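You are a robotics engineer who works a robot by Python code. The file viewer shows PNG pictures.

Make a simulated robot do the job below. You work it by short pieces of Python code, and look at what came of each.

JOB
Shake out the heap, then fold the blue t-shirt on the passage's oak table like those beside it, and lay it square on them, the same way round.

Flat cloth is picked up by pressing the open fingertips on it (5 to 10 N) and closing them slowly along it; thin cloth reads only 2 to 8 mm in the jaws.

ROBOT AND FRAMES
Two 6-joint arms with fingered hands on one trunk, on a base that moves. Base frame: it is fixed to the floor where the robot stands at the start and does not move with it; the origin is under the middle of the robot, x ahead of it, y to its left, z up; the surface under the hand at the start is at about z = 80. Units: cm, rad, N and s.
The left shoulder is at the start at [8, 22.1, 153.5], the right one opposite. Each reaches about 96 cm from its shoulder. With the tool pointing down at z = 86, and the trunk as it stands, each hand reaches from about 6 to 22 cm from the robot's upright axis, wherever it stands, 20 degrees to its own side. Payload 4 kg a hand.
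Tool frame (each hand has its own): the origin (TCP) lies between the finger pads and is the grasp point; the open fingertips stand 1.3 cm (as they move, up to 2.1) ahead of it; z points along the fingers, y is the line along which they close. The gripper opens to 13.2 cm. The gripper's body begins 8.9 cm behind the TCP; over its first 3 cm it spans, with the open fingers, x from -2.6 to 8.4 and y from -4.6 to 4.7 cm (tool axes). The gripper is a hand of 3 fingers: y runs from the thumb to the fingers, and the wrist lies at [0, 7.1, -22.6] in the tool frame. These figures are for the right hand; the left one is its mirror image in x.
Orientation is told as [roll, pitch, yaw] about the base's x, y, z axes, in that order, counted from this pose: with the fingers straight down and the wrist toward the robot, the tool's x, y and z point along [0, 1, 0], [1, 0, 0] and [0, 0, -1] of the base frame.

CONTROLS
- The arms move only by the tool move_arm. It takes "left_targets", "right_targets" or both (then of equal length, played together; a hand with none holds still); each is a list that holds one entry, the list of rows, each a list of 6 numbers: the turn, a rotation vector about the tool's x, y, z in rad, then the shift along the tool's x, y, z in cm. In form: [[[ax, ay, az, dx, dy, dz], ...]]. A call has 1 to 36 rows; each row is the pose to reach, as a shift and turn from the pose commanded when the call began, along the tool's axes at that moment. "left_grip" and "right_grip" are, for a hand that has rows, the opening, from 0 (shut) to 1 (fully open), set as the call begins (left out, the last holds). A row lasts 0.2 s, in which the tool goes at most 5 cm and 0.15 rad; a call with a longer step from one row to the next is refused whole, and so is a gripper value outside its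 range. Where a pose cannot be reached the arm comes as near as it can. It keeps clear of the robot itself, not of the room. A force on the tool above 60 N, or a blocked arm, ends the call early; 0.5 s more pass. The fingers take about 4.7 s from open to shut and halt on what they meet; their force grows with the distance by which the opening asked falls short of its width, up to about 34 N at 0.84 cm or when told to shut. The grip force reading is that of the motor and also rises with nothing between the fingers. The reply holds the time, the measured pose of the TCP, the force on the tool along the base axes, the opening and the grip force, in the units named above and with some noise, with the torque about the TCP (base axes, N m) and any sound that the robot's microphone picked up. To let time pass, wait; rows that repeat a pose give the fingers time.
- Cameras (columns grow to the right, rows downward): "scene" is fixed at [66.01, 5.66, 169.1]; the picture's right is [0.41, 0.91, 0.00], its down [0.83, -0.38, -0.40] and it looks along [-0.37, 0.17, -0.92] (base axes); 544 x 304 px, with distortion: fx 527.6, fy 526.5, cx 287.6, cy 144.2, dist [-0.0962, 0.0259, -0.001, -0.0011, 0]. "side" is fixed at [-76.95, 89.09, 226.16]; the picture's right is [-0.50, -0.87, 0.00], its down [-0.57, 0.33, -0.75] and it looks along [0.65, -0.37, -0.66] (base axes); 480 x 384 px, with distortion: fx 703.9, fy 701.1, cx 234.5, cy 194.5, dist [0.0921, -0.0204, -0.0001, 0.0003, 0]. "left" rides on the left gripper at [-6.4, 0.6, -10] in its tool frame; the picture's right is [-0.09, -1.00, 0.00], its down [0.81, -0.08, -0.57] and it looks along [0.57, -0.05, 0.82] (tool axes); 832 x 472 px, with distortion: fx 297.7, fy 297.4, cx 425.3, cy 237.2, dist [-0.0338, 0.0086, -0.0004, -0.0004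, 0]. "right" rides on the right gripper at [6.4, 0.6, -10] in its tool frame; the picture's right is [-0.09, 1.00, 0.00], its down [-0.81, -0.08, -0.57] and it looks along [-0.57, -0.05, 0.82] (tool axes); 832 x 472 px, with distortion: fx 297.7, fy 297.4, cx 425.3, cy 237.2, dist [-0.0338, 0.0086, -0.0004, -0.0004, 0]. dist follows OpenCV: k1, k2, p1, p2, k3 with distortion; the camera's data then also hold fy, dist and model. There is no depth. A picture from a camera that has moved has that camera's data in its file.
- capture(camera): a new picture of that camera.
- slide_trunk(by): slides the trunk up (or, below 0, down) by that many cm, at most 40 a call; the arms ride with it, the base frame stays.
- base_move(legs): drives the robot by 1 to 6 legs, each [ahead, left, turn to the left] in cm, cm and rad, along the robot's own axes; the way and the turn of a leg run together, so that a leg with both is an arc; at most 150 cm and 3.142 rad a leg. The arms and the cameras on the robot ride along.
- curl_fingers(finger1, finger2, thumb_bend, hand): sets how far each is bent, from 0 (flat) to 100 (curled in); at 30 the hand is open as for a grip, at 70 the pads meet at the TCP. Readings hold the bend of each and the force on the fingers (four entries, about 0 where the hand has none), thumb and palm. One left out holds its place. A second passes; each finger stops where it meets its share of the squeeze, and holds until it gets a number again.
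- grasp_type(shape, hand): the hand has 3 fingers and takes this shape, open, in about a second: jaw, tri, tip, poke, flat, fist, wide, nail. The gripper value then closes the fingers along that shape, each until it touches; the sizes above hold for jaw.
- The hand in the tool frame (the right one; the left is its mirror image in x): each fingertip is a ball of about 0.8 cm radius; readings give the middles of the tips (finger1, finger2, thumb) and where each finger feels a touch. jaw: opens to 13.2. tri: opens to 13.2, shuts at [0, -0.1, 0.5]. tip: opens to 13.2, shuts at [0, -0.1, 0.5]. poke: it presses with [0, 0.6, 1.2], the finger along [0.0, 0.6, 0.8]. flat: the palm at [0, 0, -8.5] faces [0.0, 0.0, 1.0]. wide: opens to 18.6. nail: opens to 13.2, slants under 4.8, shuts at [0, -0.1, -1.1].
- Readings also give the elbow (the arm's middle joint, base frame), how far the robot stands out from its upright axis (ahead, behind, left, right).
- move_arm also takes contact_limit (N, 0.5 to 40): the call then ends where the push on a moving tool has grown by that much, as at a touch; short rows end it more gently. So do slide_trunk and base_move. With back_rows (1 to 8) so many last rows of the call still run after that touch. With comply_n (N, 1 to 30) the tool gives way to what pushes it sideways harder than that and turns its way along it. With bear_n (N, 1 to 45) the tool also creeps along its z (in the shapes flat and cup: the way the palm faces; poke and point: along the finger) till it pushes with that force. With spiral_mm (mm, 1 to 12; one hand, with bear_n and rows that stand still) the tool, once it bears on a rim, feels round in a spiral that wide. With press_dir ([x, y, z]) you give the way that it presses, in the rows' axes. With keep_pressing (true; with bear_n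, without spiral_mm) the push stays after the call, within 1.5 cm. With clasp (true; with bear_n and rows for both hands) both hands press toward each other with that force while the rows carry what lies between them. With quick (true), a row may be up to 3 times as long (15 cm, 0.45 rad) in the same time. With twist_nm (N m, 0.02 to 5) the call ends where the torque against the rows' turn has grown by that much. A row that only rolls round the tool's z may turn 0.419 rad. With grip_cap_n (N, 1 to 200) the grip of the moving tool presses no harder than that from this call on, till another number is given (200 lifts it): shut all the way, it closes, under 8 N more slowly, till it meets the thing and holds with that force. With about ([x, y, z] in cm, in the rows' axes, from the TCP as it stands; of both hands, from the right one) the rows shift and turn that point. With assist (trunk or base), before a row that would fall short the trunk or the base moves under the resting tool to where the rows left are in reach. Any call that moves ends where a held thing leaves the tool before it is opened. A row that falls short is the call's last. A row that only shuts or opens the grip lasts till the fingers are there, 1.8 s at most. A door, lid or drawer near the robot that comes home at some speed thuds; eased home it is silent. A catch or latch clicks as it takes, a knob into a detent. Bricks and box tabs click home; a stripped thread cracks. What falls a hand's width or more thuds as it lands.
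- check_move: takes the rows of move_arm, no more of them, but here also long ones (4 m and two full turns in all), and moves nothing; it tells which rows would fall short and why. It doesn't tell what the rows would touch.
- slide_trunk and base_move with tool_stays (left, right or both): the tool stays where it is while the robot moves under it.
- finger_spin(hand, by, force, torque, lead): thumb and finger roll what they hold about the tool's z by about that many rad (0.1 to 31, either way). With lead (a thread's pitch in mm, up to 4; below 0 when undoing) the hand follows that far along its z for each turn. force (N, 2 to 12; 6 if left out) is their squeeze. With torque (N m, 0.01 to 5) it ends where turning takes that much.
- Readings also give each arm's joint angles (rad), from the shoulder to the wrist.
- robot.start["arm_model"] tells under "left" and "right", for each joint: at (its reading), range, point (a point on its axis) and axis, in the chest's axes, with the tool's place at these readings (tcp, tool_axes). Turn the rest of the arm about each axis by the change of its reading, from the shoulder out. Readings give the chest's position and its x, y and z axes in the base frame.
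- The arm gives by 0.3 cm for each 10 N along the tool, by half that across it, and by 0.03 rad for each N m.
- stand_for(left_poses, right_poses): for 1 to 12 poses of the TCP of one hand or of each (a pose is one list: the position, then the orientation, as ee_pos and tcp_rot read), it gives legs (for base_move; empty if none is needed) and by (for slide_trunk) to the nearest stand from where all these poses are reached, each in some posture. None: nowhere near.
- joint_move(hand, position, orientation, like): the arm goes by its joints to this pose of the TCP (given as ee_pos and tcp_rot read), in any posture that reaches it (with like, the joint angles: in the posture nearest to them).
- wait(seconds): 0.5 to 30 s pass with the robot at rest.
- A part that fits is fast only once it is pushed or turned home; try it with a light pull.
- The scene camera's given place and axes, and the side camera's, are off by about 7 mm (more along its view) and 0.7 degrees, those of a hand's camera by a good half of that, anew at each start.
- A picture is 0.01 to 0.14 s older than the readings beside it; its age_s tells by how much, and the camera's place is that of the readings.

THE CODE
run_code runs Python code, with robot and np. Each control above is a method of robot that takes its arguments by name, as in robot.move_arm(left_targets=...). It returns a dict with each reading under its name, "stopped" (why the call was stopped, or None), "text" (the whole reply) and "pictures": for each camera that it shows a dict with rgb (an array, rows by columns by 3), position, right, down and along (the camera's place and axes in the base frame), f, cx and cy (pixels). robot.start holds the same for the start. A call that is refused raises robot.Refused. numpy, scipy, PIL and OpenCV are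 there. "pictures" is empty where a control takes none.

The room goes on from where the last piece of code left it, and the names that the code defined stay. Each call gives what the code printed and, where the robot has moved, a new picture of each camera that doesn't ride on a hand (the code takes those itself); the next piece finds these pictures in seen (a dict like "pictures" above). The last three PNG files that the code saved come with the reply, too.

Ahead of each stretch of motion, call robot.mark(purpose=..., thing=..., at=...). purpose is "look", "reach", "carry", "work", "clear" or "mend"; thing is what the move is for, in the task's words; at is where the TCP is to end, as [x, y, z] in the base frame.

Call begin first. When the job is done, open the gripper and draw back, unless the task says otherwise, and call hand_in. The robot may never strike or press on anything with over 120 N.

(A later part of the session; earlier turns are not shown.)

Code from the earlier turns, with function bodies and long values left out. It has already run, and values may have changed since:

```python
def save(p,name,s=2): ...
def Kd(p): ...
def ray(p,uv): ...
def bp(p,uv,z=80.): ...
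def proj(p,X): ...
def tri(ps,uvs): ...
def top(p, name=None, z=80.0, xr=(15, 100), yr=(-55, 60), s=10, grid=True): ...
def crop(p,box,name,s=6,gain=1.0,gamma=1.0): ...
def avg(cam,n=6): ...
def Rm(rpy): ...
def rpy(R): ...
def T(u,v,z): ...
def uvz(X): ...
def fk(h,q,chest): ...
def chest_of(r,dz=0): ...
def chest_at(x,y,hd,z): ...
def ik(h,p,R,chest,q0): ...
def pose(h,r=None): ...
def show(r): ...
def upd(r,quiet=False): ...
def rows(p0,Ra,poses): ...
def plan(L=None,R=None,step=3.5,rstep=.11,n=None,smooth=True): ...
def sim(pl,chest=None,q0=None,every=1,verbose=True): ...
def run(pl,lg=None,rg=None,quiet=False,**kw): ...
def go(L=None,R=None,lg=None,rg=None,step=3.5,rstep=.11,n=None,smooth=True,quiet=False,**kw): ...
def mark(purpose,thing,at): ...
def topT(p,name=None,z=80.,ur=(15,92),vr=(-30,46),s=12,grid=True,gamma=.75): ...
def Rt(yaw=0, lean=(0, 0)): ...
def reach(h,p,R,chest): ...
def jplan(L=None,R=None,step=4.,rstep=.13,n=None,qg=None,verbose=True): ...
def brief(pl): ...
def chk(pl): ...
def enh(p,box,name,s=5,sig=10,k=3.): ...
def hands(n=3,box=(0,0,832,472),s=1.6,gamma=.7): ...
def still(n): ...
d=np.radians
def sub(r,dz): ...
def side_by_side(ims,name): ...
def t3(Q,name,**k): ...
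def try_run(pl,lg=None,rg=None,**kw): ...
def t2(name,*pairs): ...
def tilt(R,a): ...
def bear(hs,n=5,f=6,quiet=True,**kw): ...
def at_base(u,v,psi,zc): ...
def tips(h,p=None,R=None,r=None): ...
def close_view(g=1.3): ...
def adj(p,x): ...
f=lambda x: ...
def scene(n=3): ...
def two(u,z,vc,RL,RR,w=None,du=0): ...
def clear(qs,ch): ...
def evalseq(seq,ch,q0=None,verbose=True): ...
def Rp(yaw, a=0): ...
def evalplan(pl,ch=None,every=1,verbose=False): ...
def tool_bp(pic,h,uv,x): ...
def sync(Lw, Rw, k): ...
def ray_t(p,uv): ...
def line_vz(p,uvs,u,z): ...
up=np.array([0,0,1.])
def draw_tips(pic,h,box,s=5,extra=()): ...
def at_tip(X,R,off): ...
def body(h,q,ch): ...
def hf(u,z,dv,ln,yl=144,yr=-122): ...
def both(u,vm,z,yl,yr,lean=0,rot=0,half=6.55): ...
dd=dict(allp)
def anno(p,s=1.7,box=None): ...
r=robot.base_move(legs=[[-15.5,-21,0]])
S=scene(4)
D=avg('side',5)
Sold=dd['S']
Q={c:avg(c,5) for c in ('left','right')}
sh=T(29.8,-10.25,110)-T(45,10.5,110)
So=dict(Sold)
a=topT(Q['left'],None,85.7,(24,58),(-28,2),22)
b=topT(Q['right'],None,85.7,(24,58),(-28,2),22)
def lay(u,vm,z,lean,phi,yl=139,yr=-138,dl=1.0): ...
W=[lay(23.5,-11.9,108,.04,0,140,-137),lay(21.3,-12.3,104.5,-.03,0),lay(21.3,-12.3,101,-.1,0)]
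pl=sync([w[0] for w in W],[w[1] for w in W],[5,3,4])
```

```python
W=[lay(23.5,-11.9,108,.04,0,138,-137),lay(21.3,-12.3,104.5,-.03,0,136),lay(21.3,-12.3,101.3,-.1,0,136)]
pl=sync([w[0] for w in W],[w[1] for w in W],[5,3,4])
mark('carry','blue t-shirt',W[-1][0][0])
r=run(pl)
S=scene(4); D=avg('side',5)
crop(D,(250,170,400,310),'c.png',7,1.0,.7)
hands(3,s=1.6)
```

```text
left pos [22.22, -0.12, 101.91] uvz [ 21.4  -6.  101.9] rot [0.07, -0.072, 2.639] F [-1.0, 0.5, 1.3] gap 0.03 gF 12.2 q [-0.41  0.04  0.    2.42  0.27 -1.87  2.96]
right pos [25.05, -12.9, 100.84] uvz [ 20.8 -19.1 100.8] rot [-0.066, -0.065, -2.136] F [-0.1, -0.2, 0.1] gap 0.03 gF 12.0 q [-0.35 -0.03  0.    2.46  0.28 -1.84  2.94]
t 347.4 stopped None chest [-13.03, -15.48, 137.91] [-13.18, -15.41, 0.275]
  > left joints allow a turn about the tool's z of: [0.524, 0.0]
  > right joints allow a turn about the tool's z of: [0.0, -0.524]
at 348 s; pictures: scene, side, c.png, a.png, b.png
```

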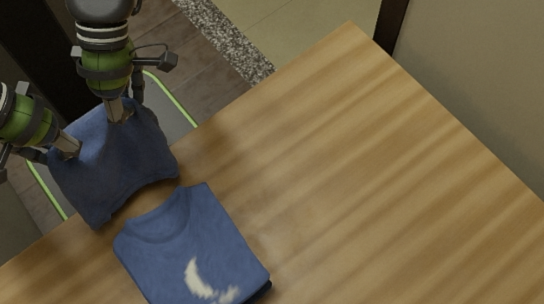

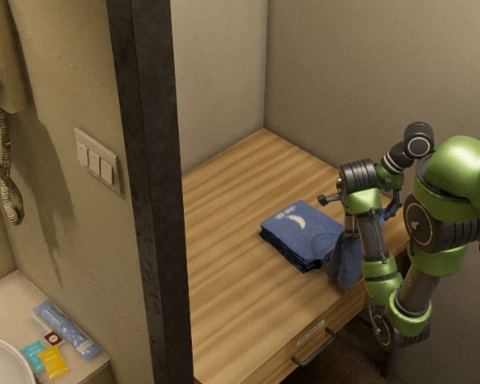

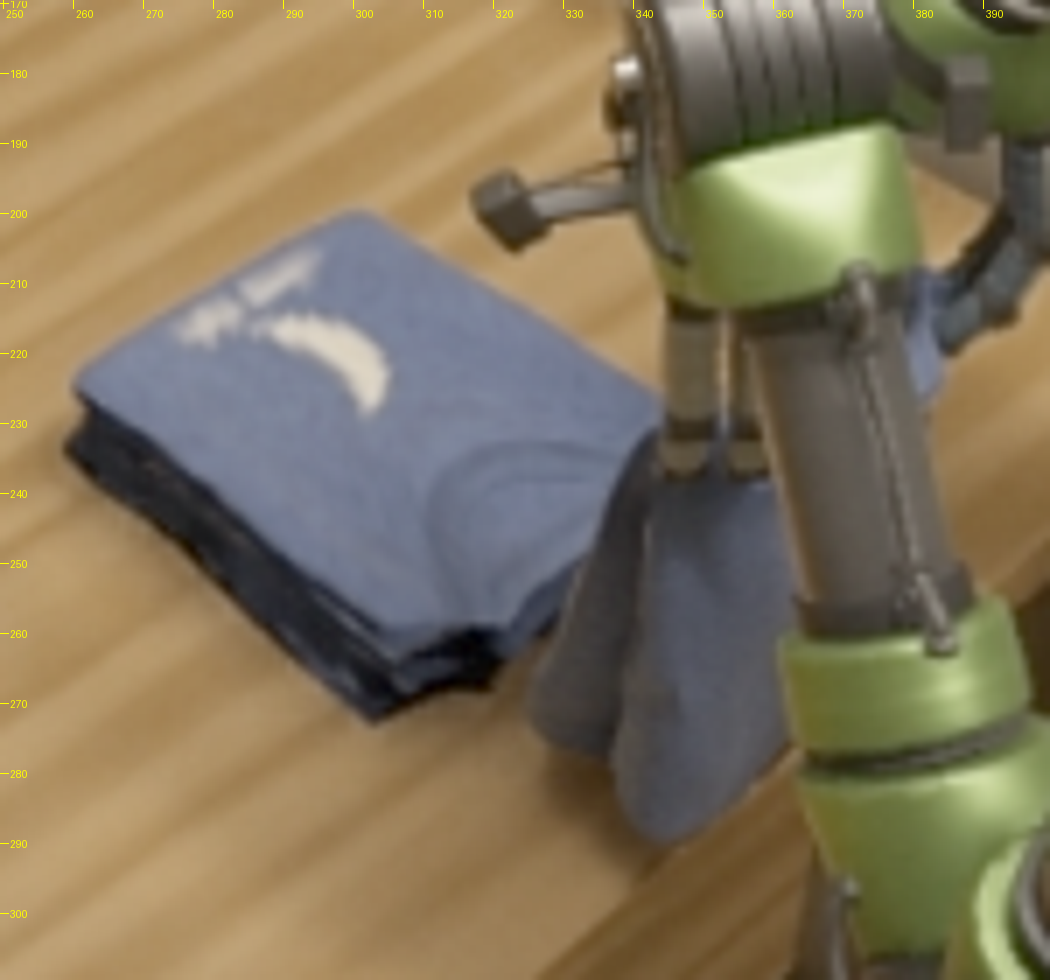

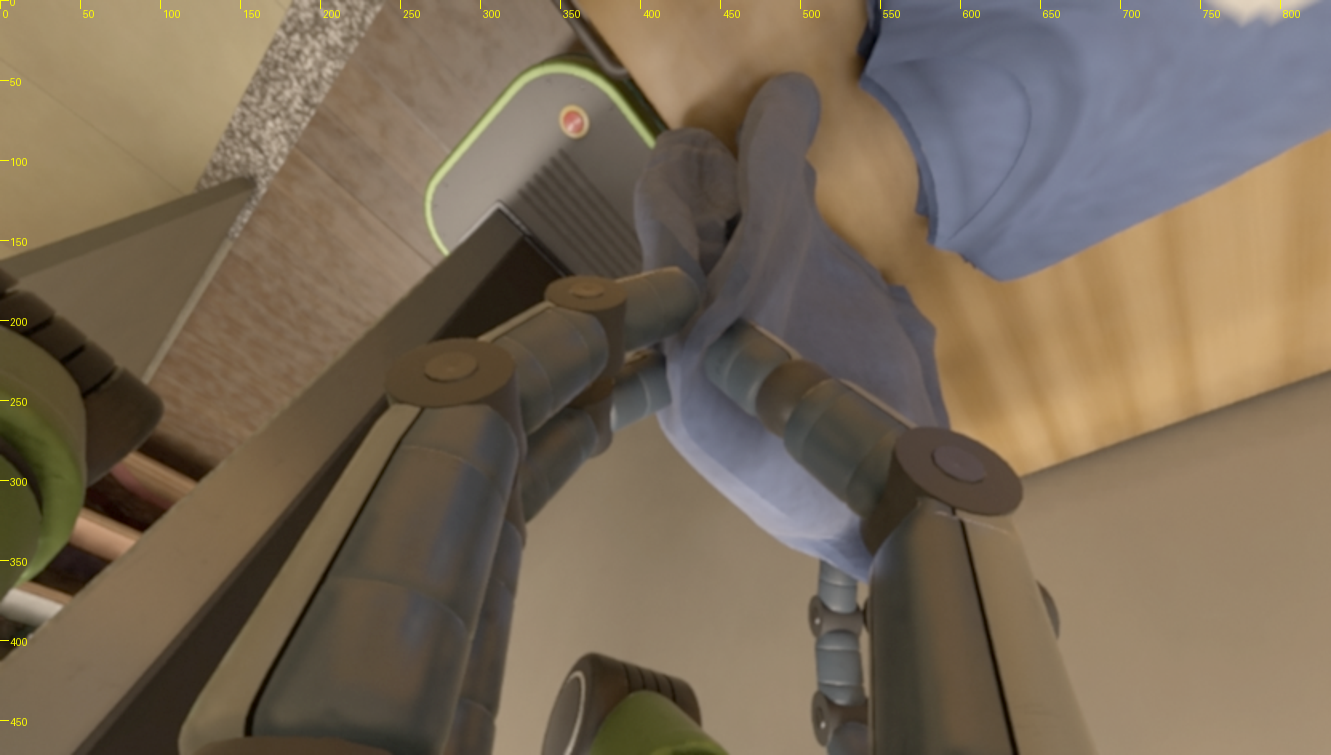

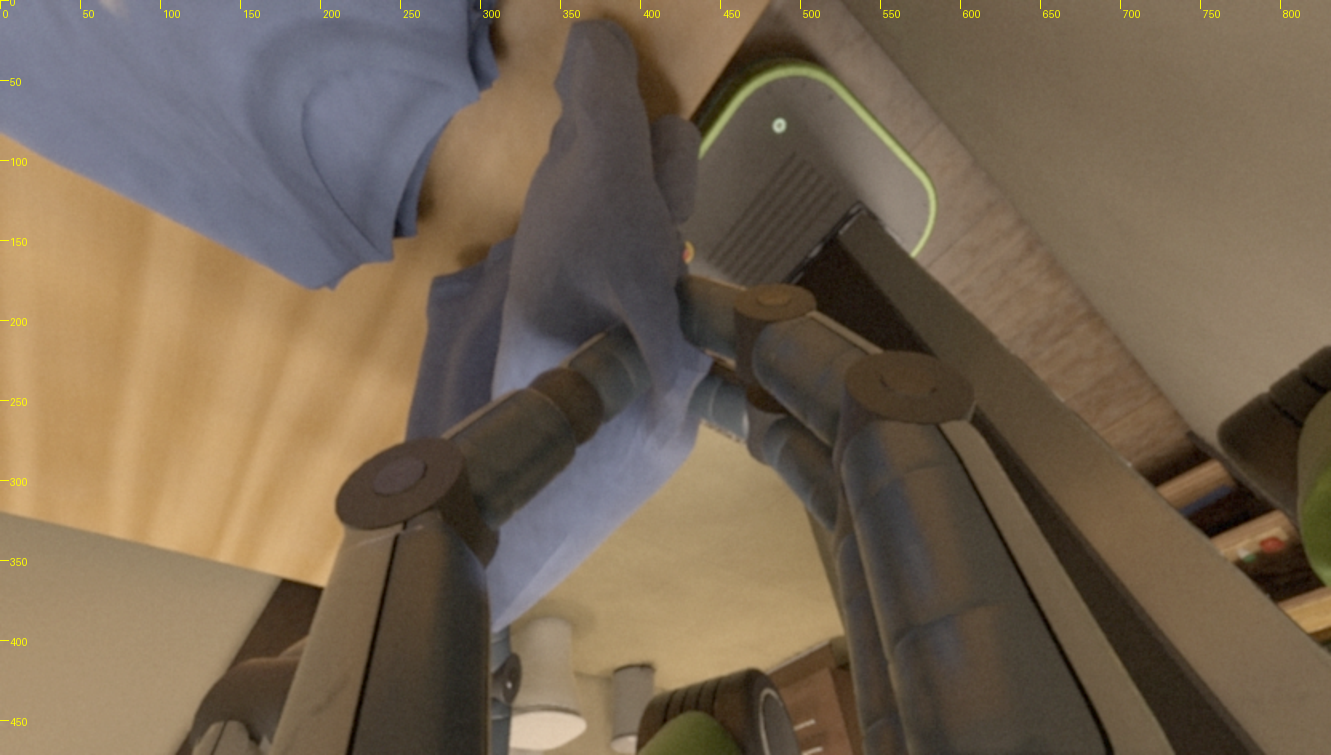

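```python
Q={c:avg(c,4) for c in ('left','right')}
t2('hemL',(S,(177,177)),(Q['right'],(269,175)))
t2('hemL',(Q['left'],(497,47)),(Q['right'],(269,175)))
t2('hemR',(S,(96,229)),(Q['right'],(368,14)))
t2('hemR',(Q['left'],(565,179)),(Q['right'],(368,14)))
t3(Q,'neckL',left=(538,49),right=(245,162))
t3(Q,'neckR',left=(579,151),right=(299,56))
crop(S,(30,80,280,304),'a.png',5,1.0,.75)
```

```text
hemL [28.1 -6.6 84.6] [0.1, 0.1]
hemL [27.9 -5.5 82.9] [0.42, 0.42]
hemR [ 27.  -22.4  84.4] [0.03, 0.03]
hemR [ 27.1 -22.1  79.4] [0.09, 0.09]
neckL [30.  -7.1 85.1] [0.24, 0.24]
neckR [ 29.5 -17.1  84.1] [0.33, 0.33]
at 348 s; pictures: a.png
```

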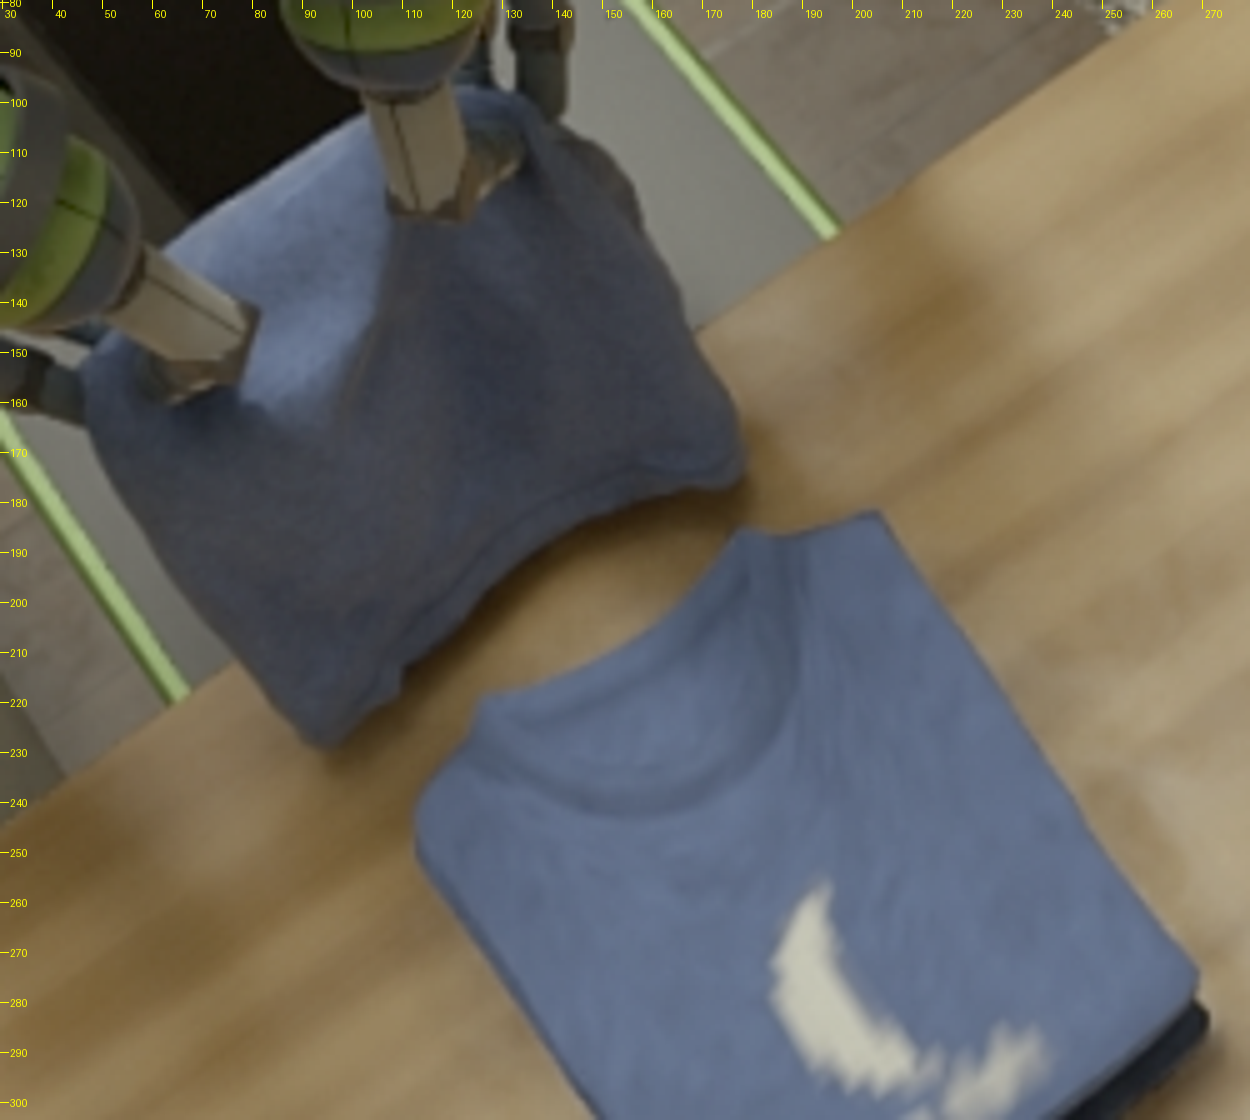

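```python
W=[lay(22.8,-11.1,99.9,-.1,0,137),lay(28,-11.1,99.9,-.1,0,138),lay(33,-11.5,100.3,-.1,.2,139)]
pl=sync([w[0] for w in W],[w[1] for w in W],[3,4,4])
evalplan(pl)
mark('carry','blue t-shirt',W[-1][0][0])
r=run(pl)
S=scene(4); D=avg('side',5)
crop(D,(250,170,400,310),'c.png',7,1.0,.7)
hands(3,s=1.6)
```

```text
rows 11 ikerr 0.00 {'arms': 3.7, 'wall': 33.0, 'stack': 11.8, 'table': 20.5} q [-0.27  0.27  2.06  0.31 -1.77  2.87] [-0.27  0.24  2.08  0.32 -1.75  2.86]
left pos [33.53, 4.03, 100.85] uvz [ 33.4  -5.  100.8] rot [0.065, -0.077, 2.684] F [-1.2, 1.1, 1.2] gap 0.03 gF 12.3 q [-0.28  0.26  0.    2.08  0.31 -1.78  2.87]
right pos [36.18, -8.86, 99.71] uvz [ 32.6 -18.1  99.7] rot [-0.07, -0.08, -2.141] F [-0.8, -0.1, -0.5] gap 0.03 gF 12.1 q [-0.27  0.22  0.    2.1   0.31 -1.76  2.86]
t 350.5 stopped None chest [-12.91, -15.44, 137.91] [-13.17, -15.41, 0.275]
  > left joints allow a turn about the tool's z of: [0.698, -0.175]
  > right joints allow a turn about the tool's z of: [0.175, -0.698]
at 351 s; pictures: scene, side, c.png, a.png, b.png
```

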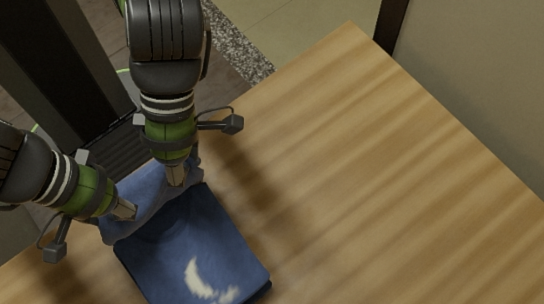

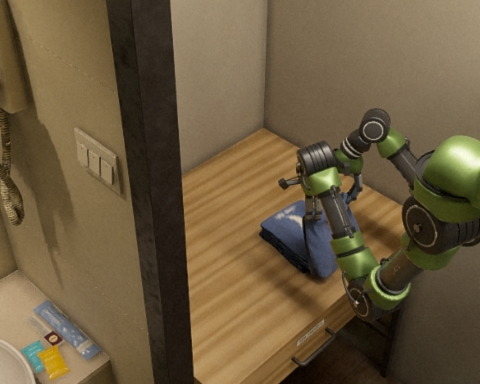

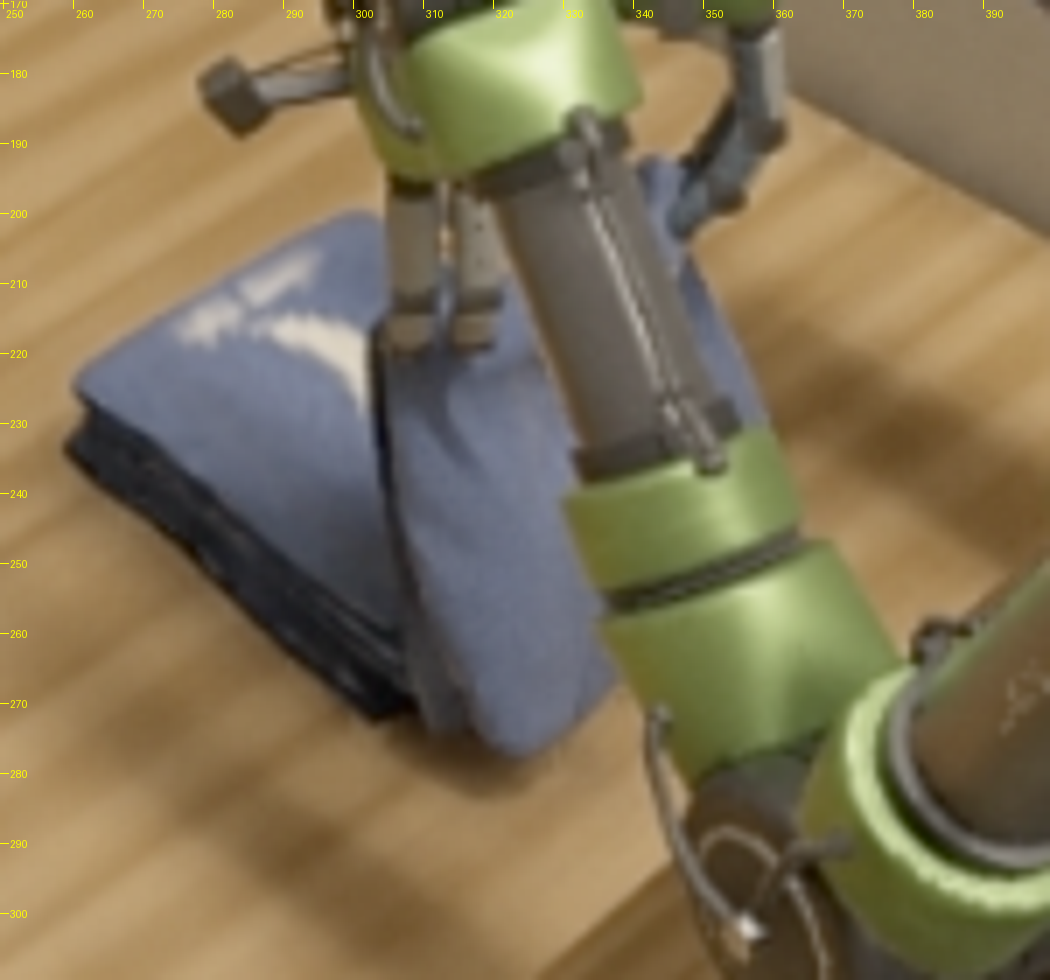

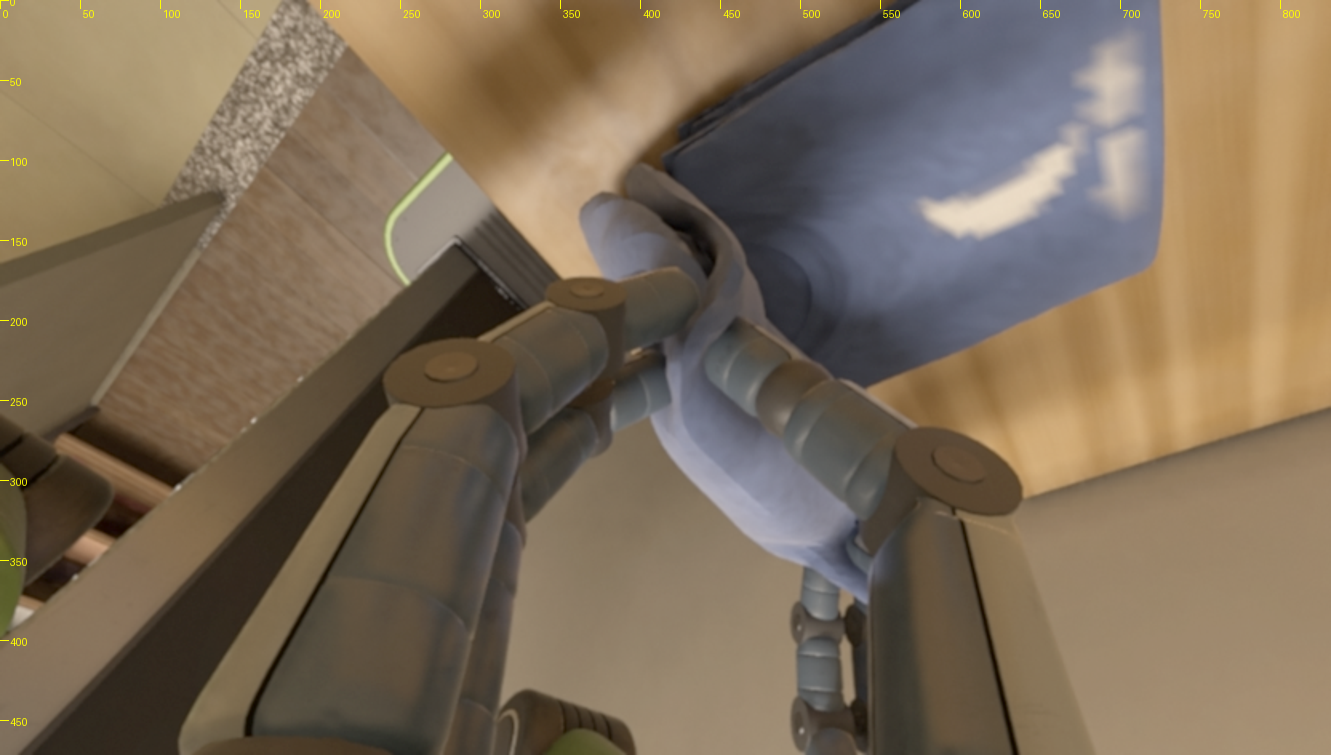

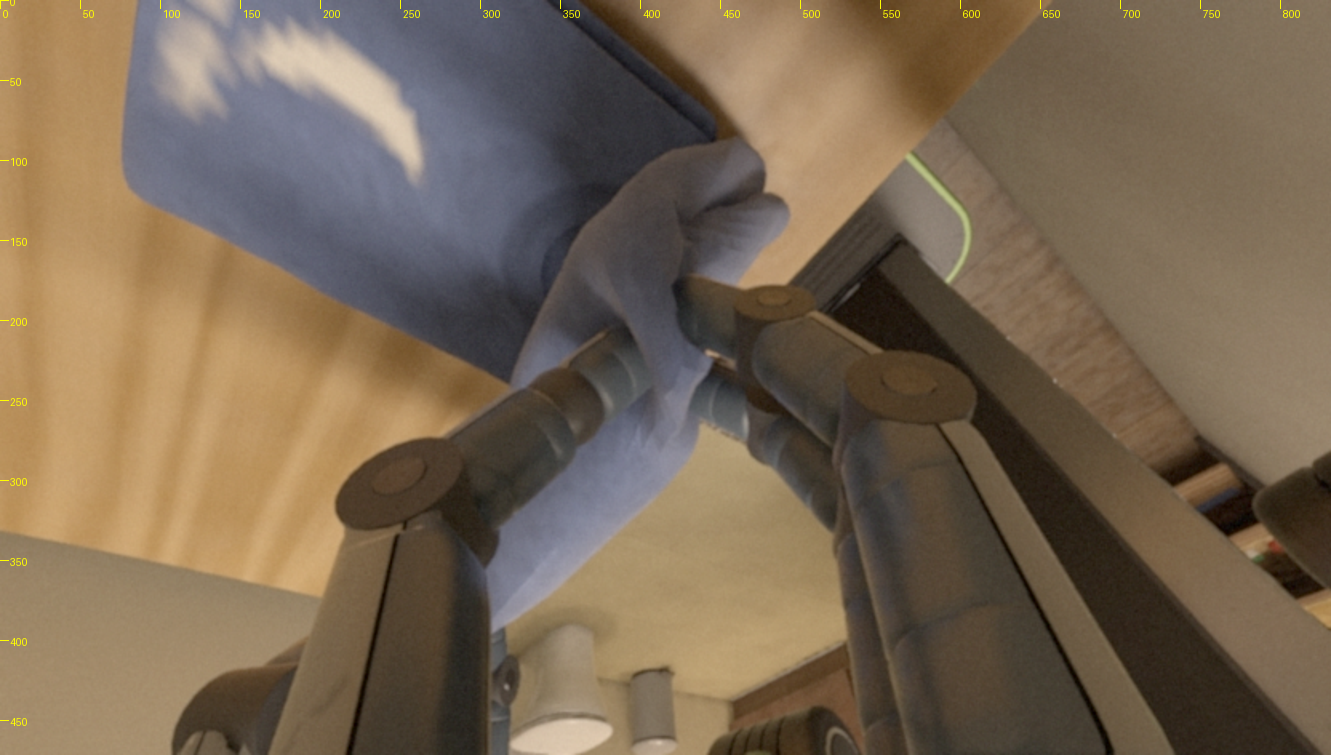

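```python
W=[lay(39,-12.0,99,-.15,.6,139,-139),lay(43.7,-12.5,95.8,-.23,.95,138,-140),lay(46.8,-12.8,92,-.3,1.25,138,-141)]
pl=sync([w[0] for w in W],[w[1] for w in W],[4,4,5])
evalplan(pl)
mark('carry','blue t-shirt',W[-1][0][0])
r=run(pl)
S=scene(4); D=avg('side',5)
crop(D,(230,160,380,300),'c.png',7,1.0,.7)
hands(3,s=1.6)
```

```text
rows 13 ikerr 0.00 {'arms': 3.9, 'wall': 30.8, 'stack': 4.2, 'table': 18.5} q [-0.21  0.65  1.18  0.39 -1.49  2.72] [-0.17  0.57  1.3   0.36 -1.53  2.75]
left pos [47.67, 6.56, 92.21] uvz [47.7 -6.3 92.2] rot [0.204, -0.22, 2.658] F [-1.6, -0.5, 1.5] gap 0.0 gF 12.1 q [-0.21  0.63  0.    1.22  0.38 -1.5   2.73]
right pos [49.44, -6.45, 91.91] uvz [ 46.  -19.3  91.9] rot [-0.188, -0.232, -2.175] F [-0.7, 0.2, 0.5] gap 0.03 gF 11.9 q [-0.17  0.55  0.    1.34  0.36 -1.54  2.76]
t 353.8 stopped None chest [-12.77, -15.41, 137.91] [-13.17, -15.41, 0.275]
  > left joints allow a turn about the tool's z of: [1.396, -0.175]
  > right joints allow a turn about the tool's z of: [0.175, -1.222]
at 354 s; pictures: scene, side, c.png, a.png, b.png
```

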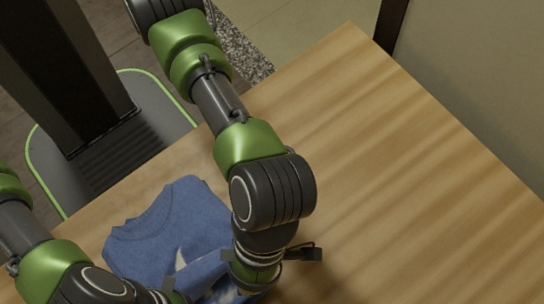

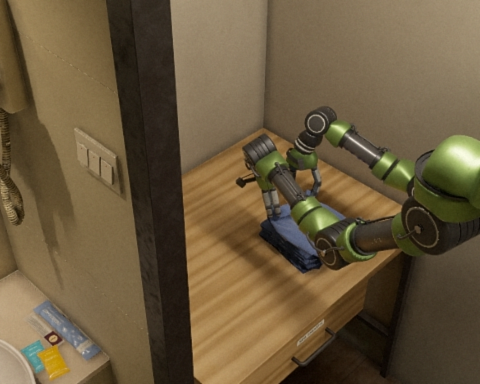

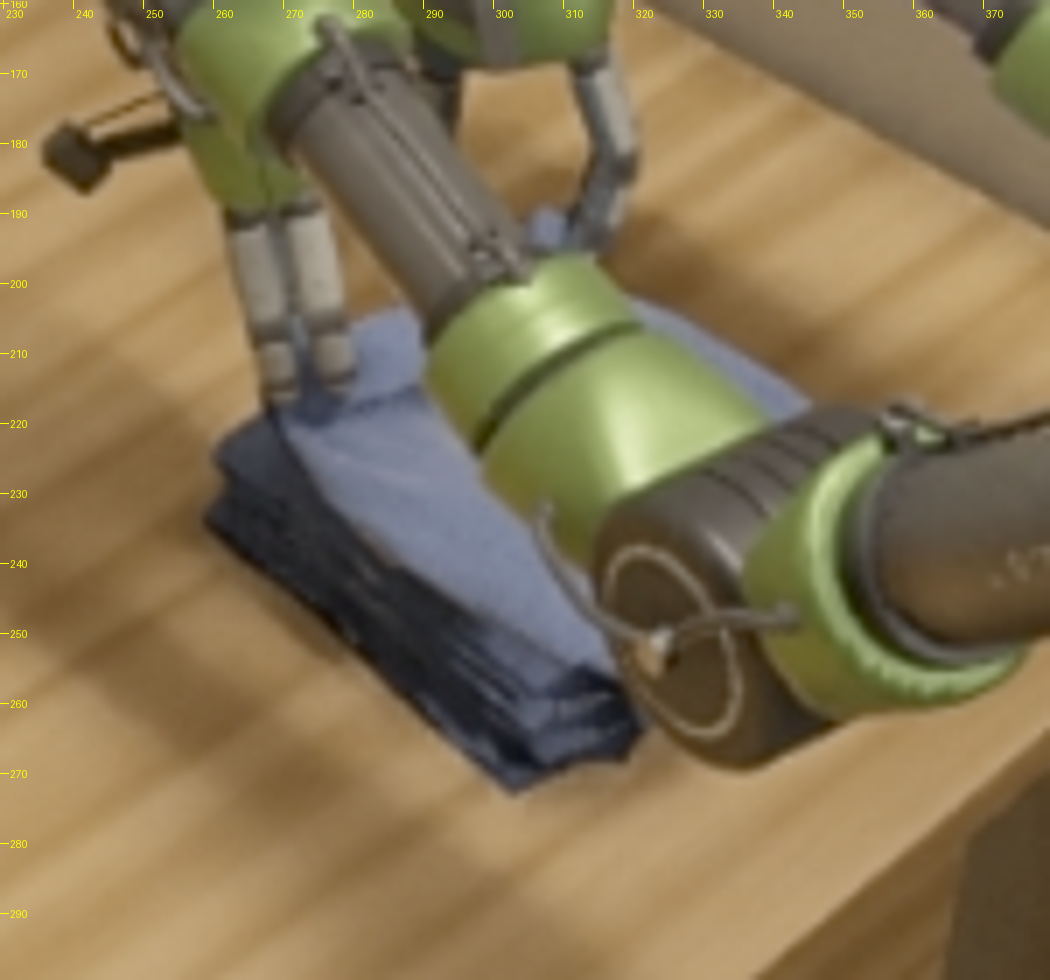

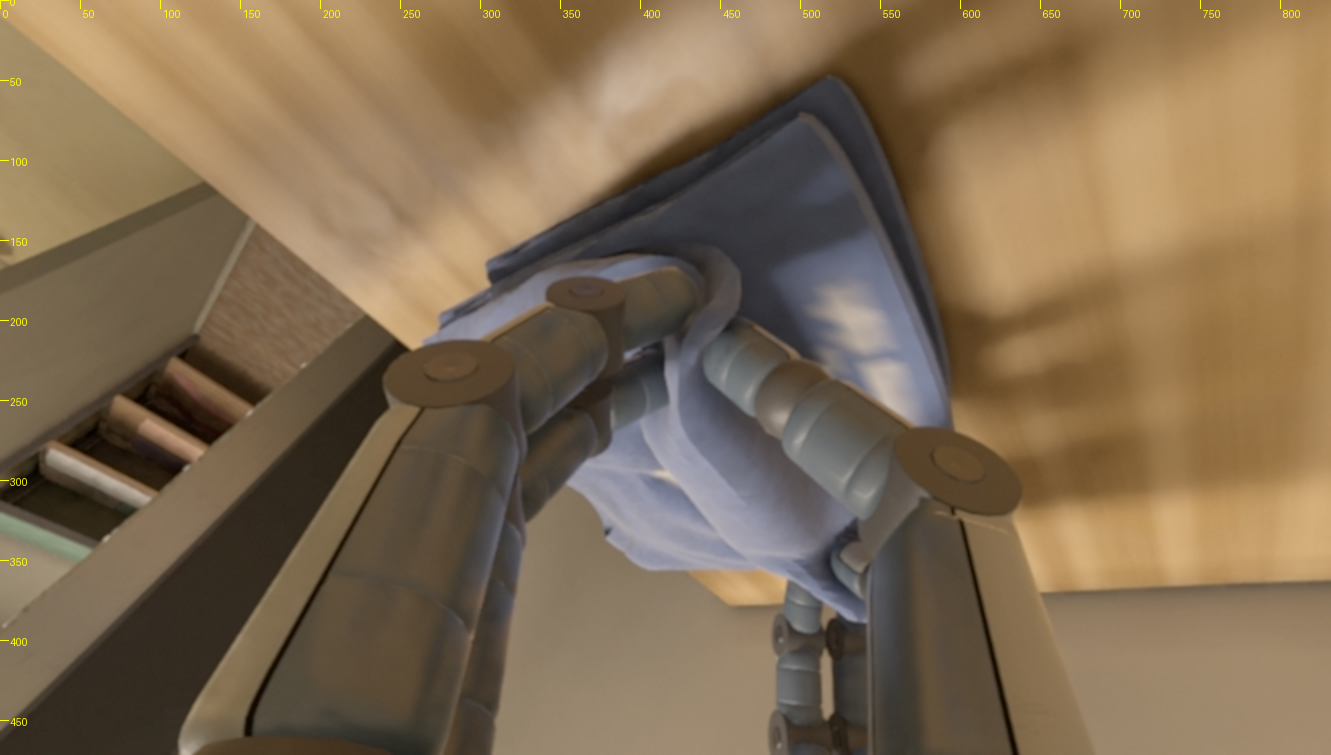

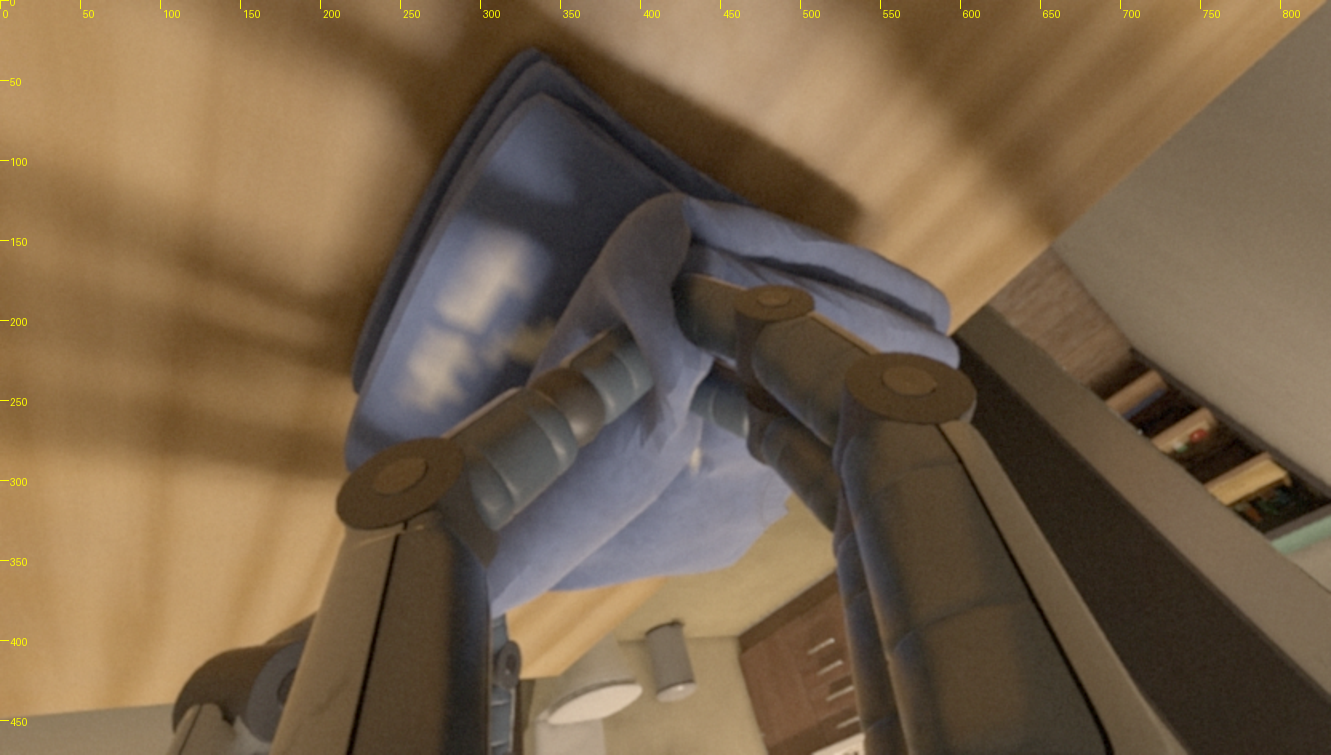

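```python
S=scene(6); Q={c:avg(c,4) for c in ('left','right')}
a=topT(Sold,None,85.3,(24,54),(-28,0),26)
b=topT(S,None,88,(24,54),(-28,0),26)
side_by_side([a,b],'a.png')
# stack outline from both hand cameras
a=topT(Q['left'],None,85,(26,58),(-28,2),22)
b=topT(Q['right'],None,85,(26,58),(-28,2),22)
side_by_side([a,b],'b.png')
crop(S,(80,150,280,304),'c.png',6,1.0,.75)
```

```text
at 354 s; pictures: a.png, b.png, c.png
```

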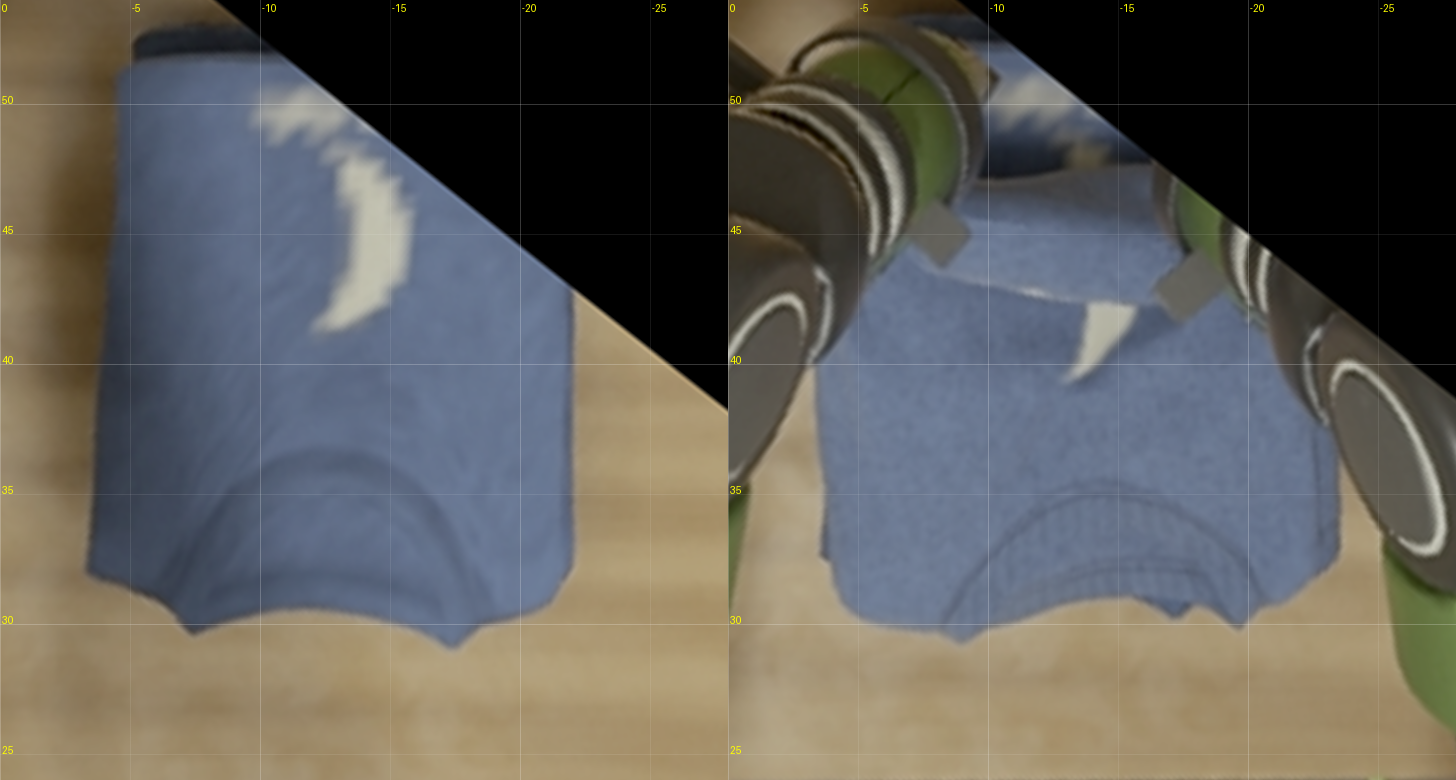

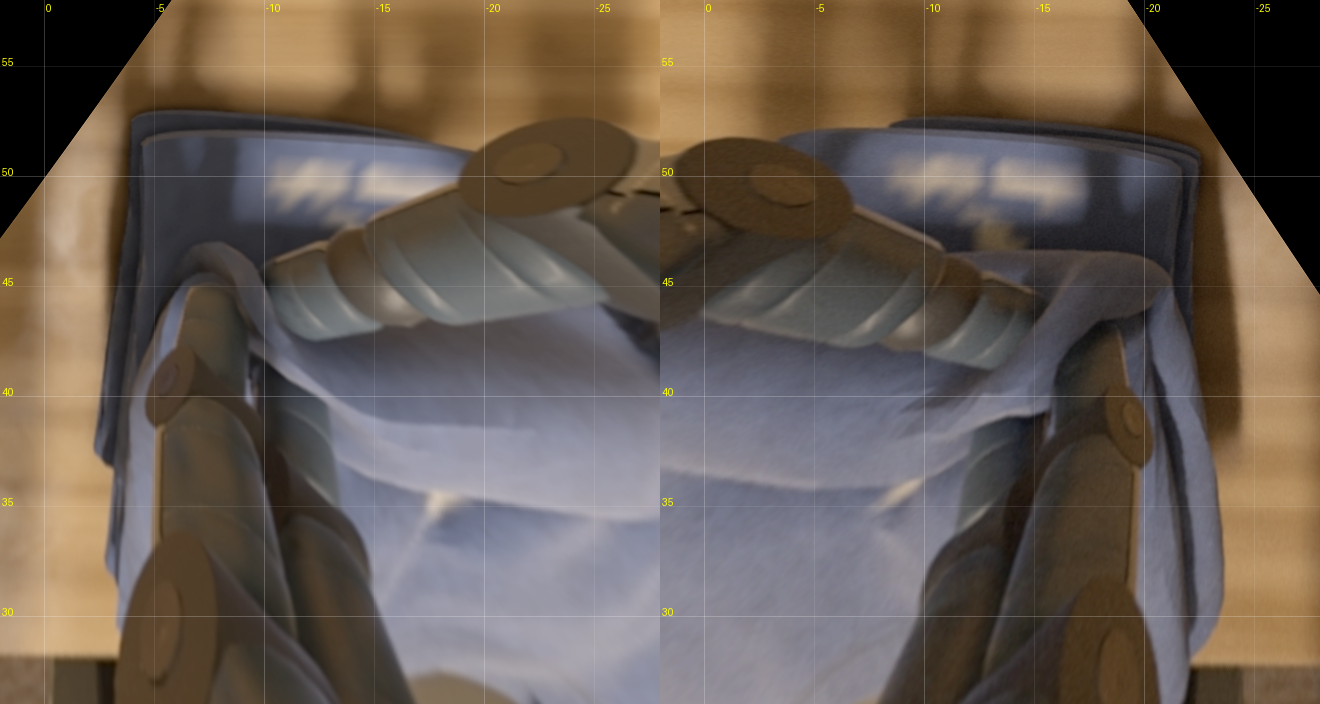

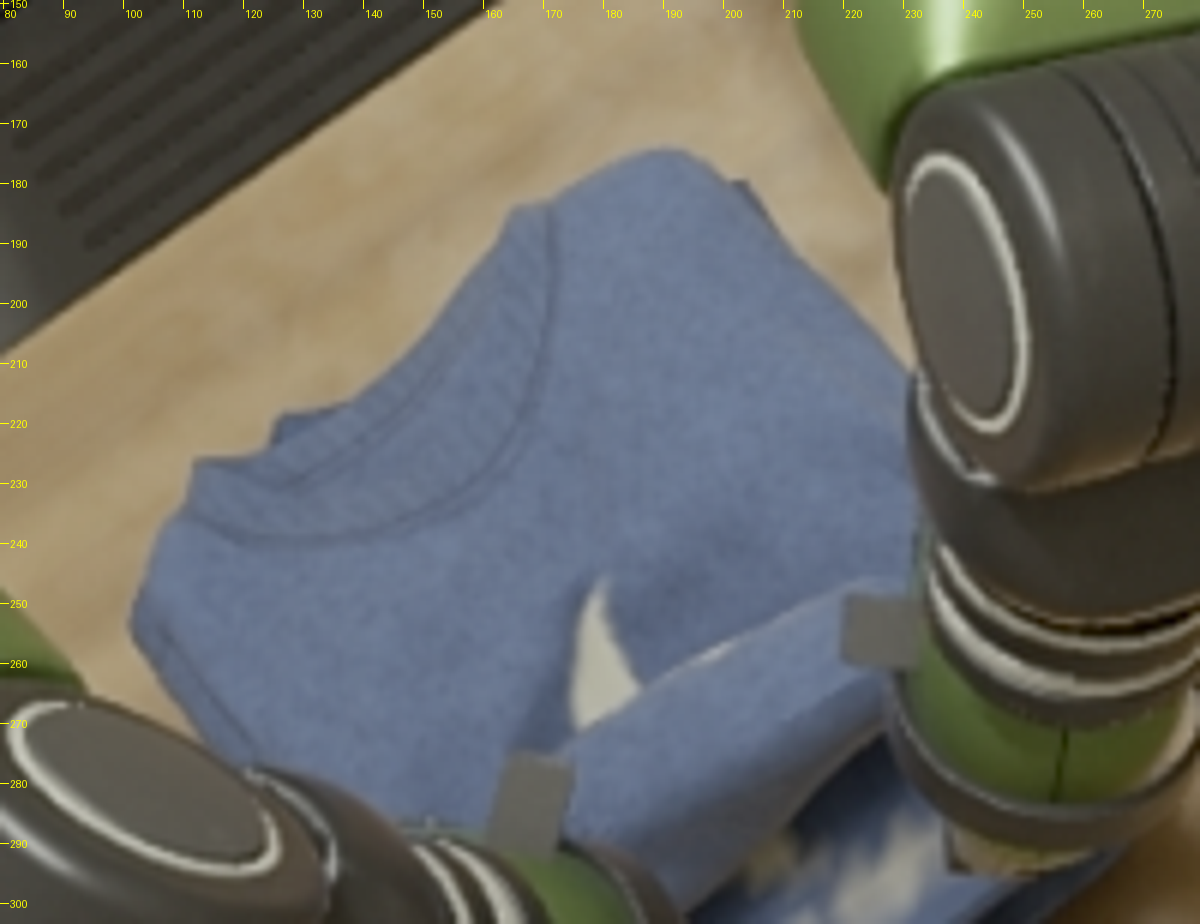

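```python
Lw=[(T(50.2,-6.0,89.9),Rt(d(136),(-.33,0)))]
Rw=[(T(47.5,-18.9,89.7),Rt(d(-143),(-.33,0)))]
pl=sync(Lw,Rw,6)
evalplan(pl)
mark('carry','blue t-shirt',Lw[-1][0])
r=run(pl)
S=scene(6)
a=topT(Sold,None,85.3,(24,54),(-28,0),26)
b=topT(S,None,88,(24,54),(-28,0),26)
side_by_side([a,b],'c.png')
hands(3,s=1.6)
```

```text
rows 6 ikerr 0.00 {'arms': 3.9, 'wall': 30.2, 'stack': 2.0, 'table': 16.3} q [-0.19  0.75  0.92  0.42 -1.39  2.62] [-0.17  0.62  1.15  0.35 -1.45  2.76]
left pos [49.93, 7.48, 89.93] uvz [50.1 -6.  89.9] rot [0.23, -0.232, 2.611] F [-1.6, 0.1, 1.3] gap 0.0 gF 12.2 q [-0.19  0.73  0.    0.97  0.42 -1.41  2.63]
right pos [50.8, -5.67, 89.68] uvz [ 47.5 -18.9  89.7] rot [-0.206, -0.257, -2.203] F [-0.6, -0.4, 2.2] gap 0.03 gF 11.8 q [-0.17  0.61  0.    1.18  0.35 -1.46  2.76]
t 355.7 stopped None chest [-12.78, -15.41, 137.91] [-13.18, -15.42, 0.275]
  > left joints allow a turn about the tool's z of: [0.698, -0.349]
  > right joints allow a turn about the tool's z of: [0.175, -1.222]
at 356 s; pictures: scene, side, c.png, a.png, b.png
```

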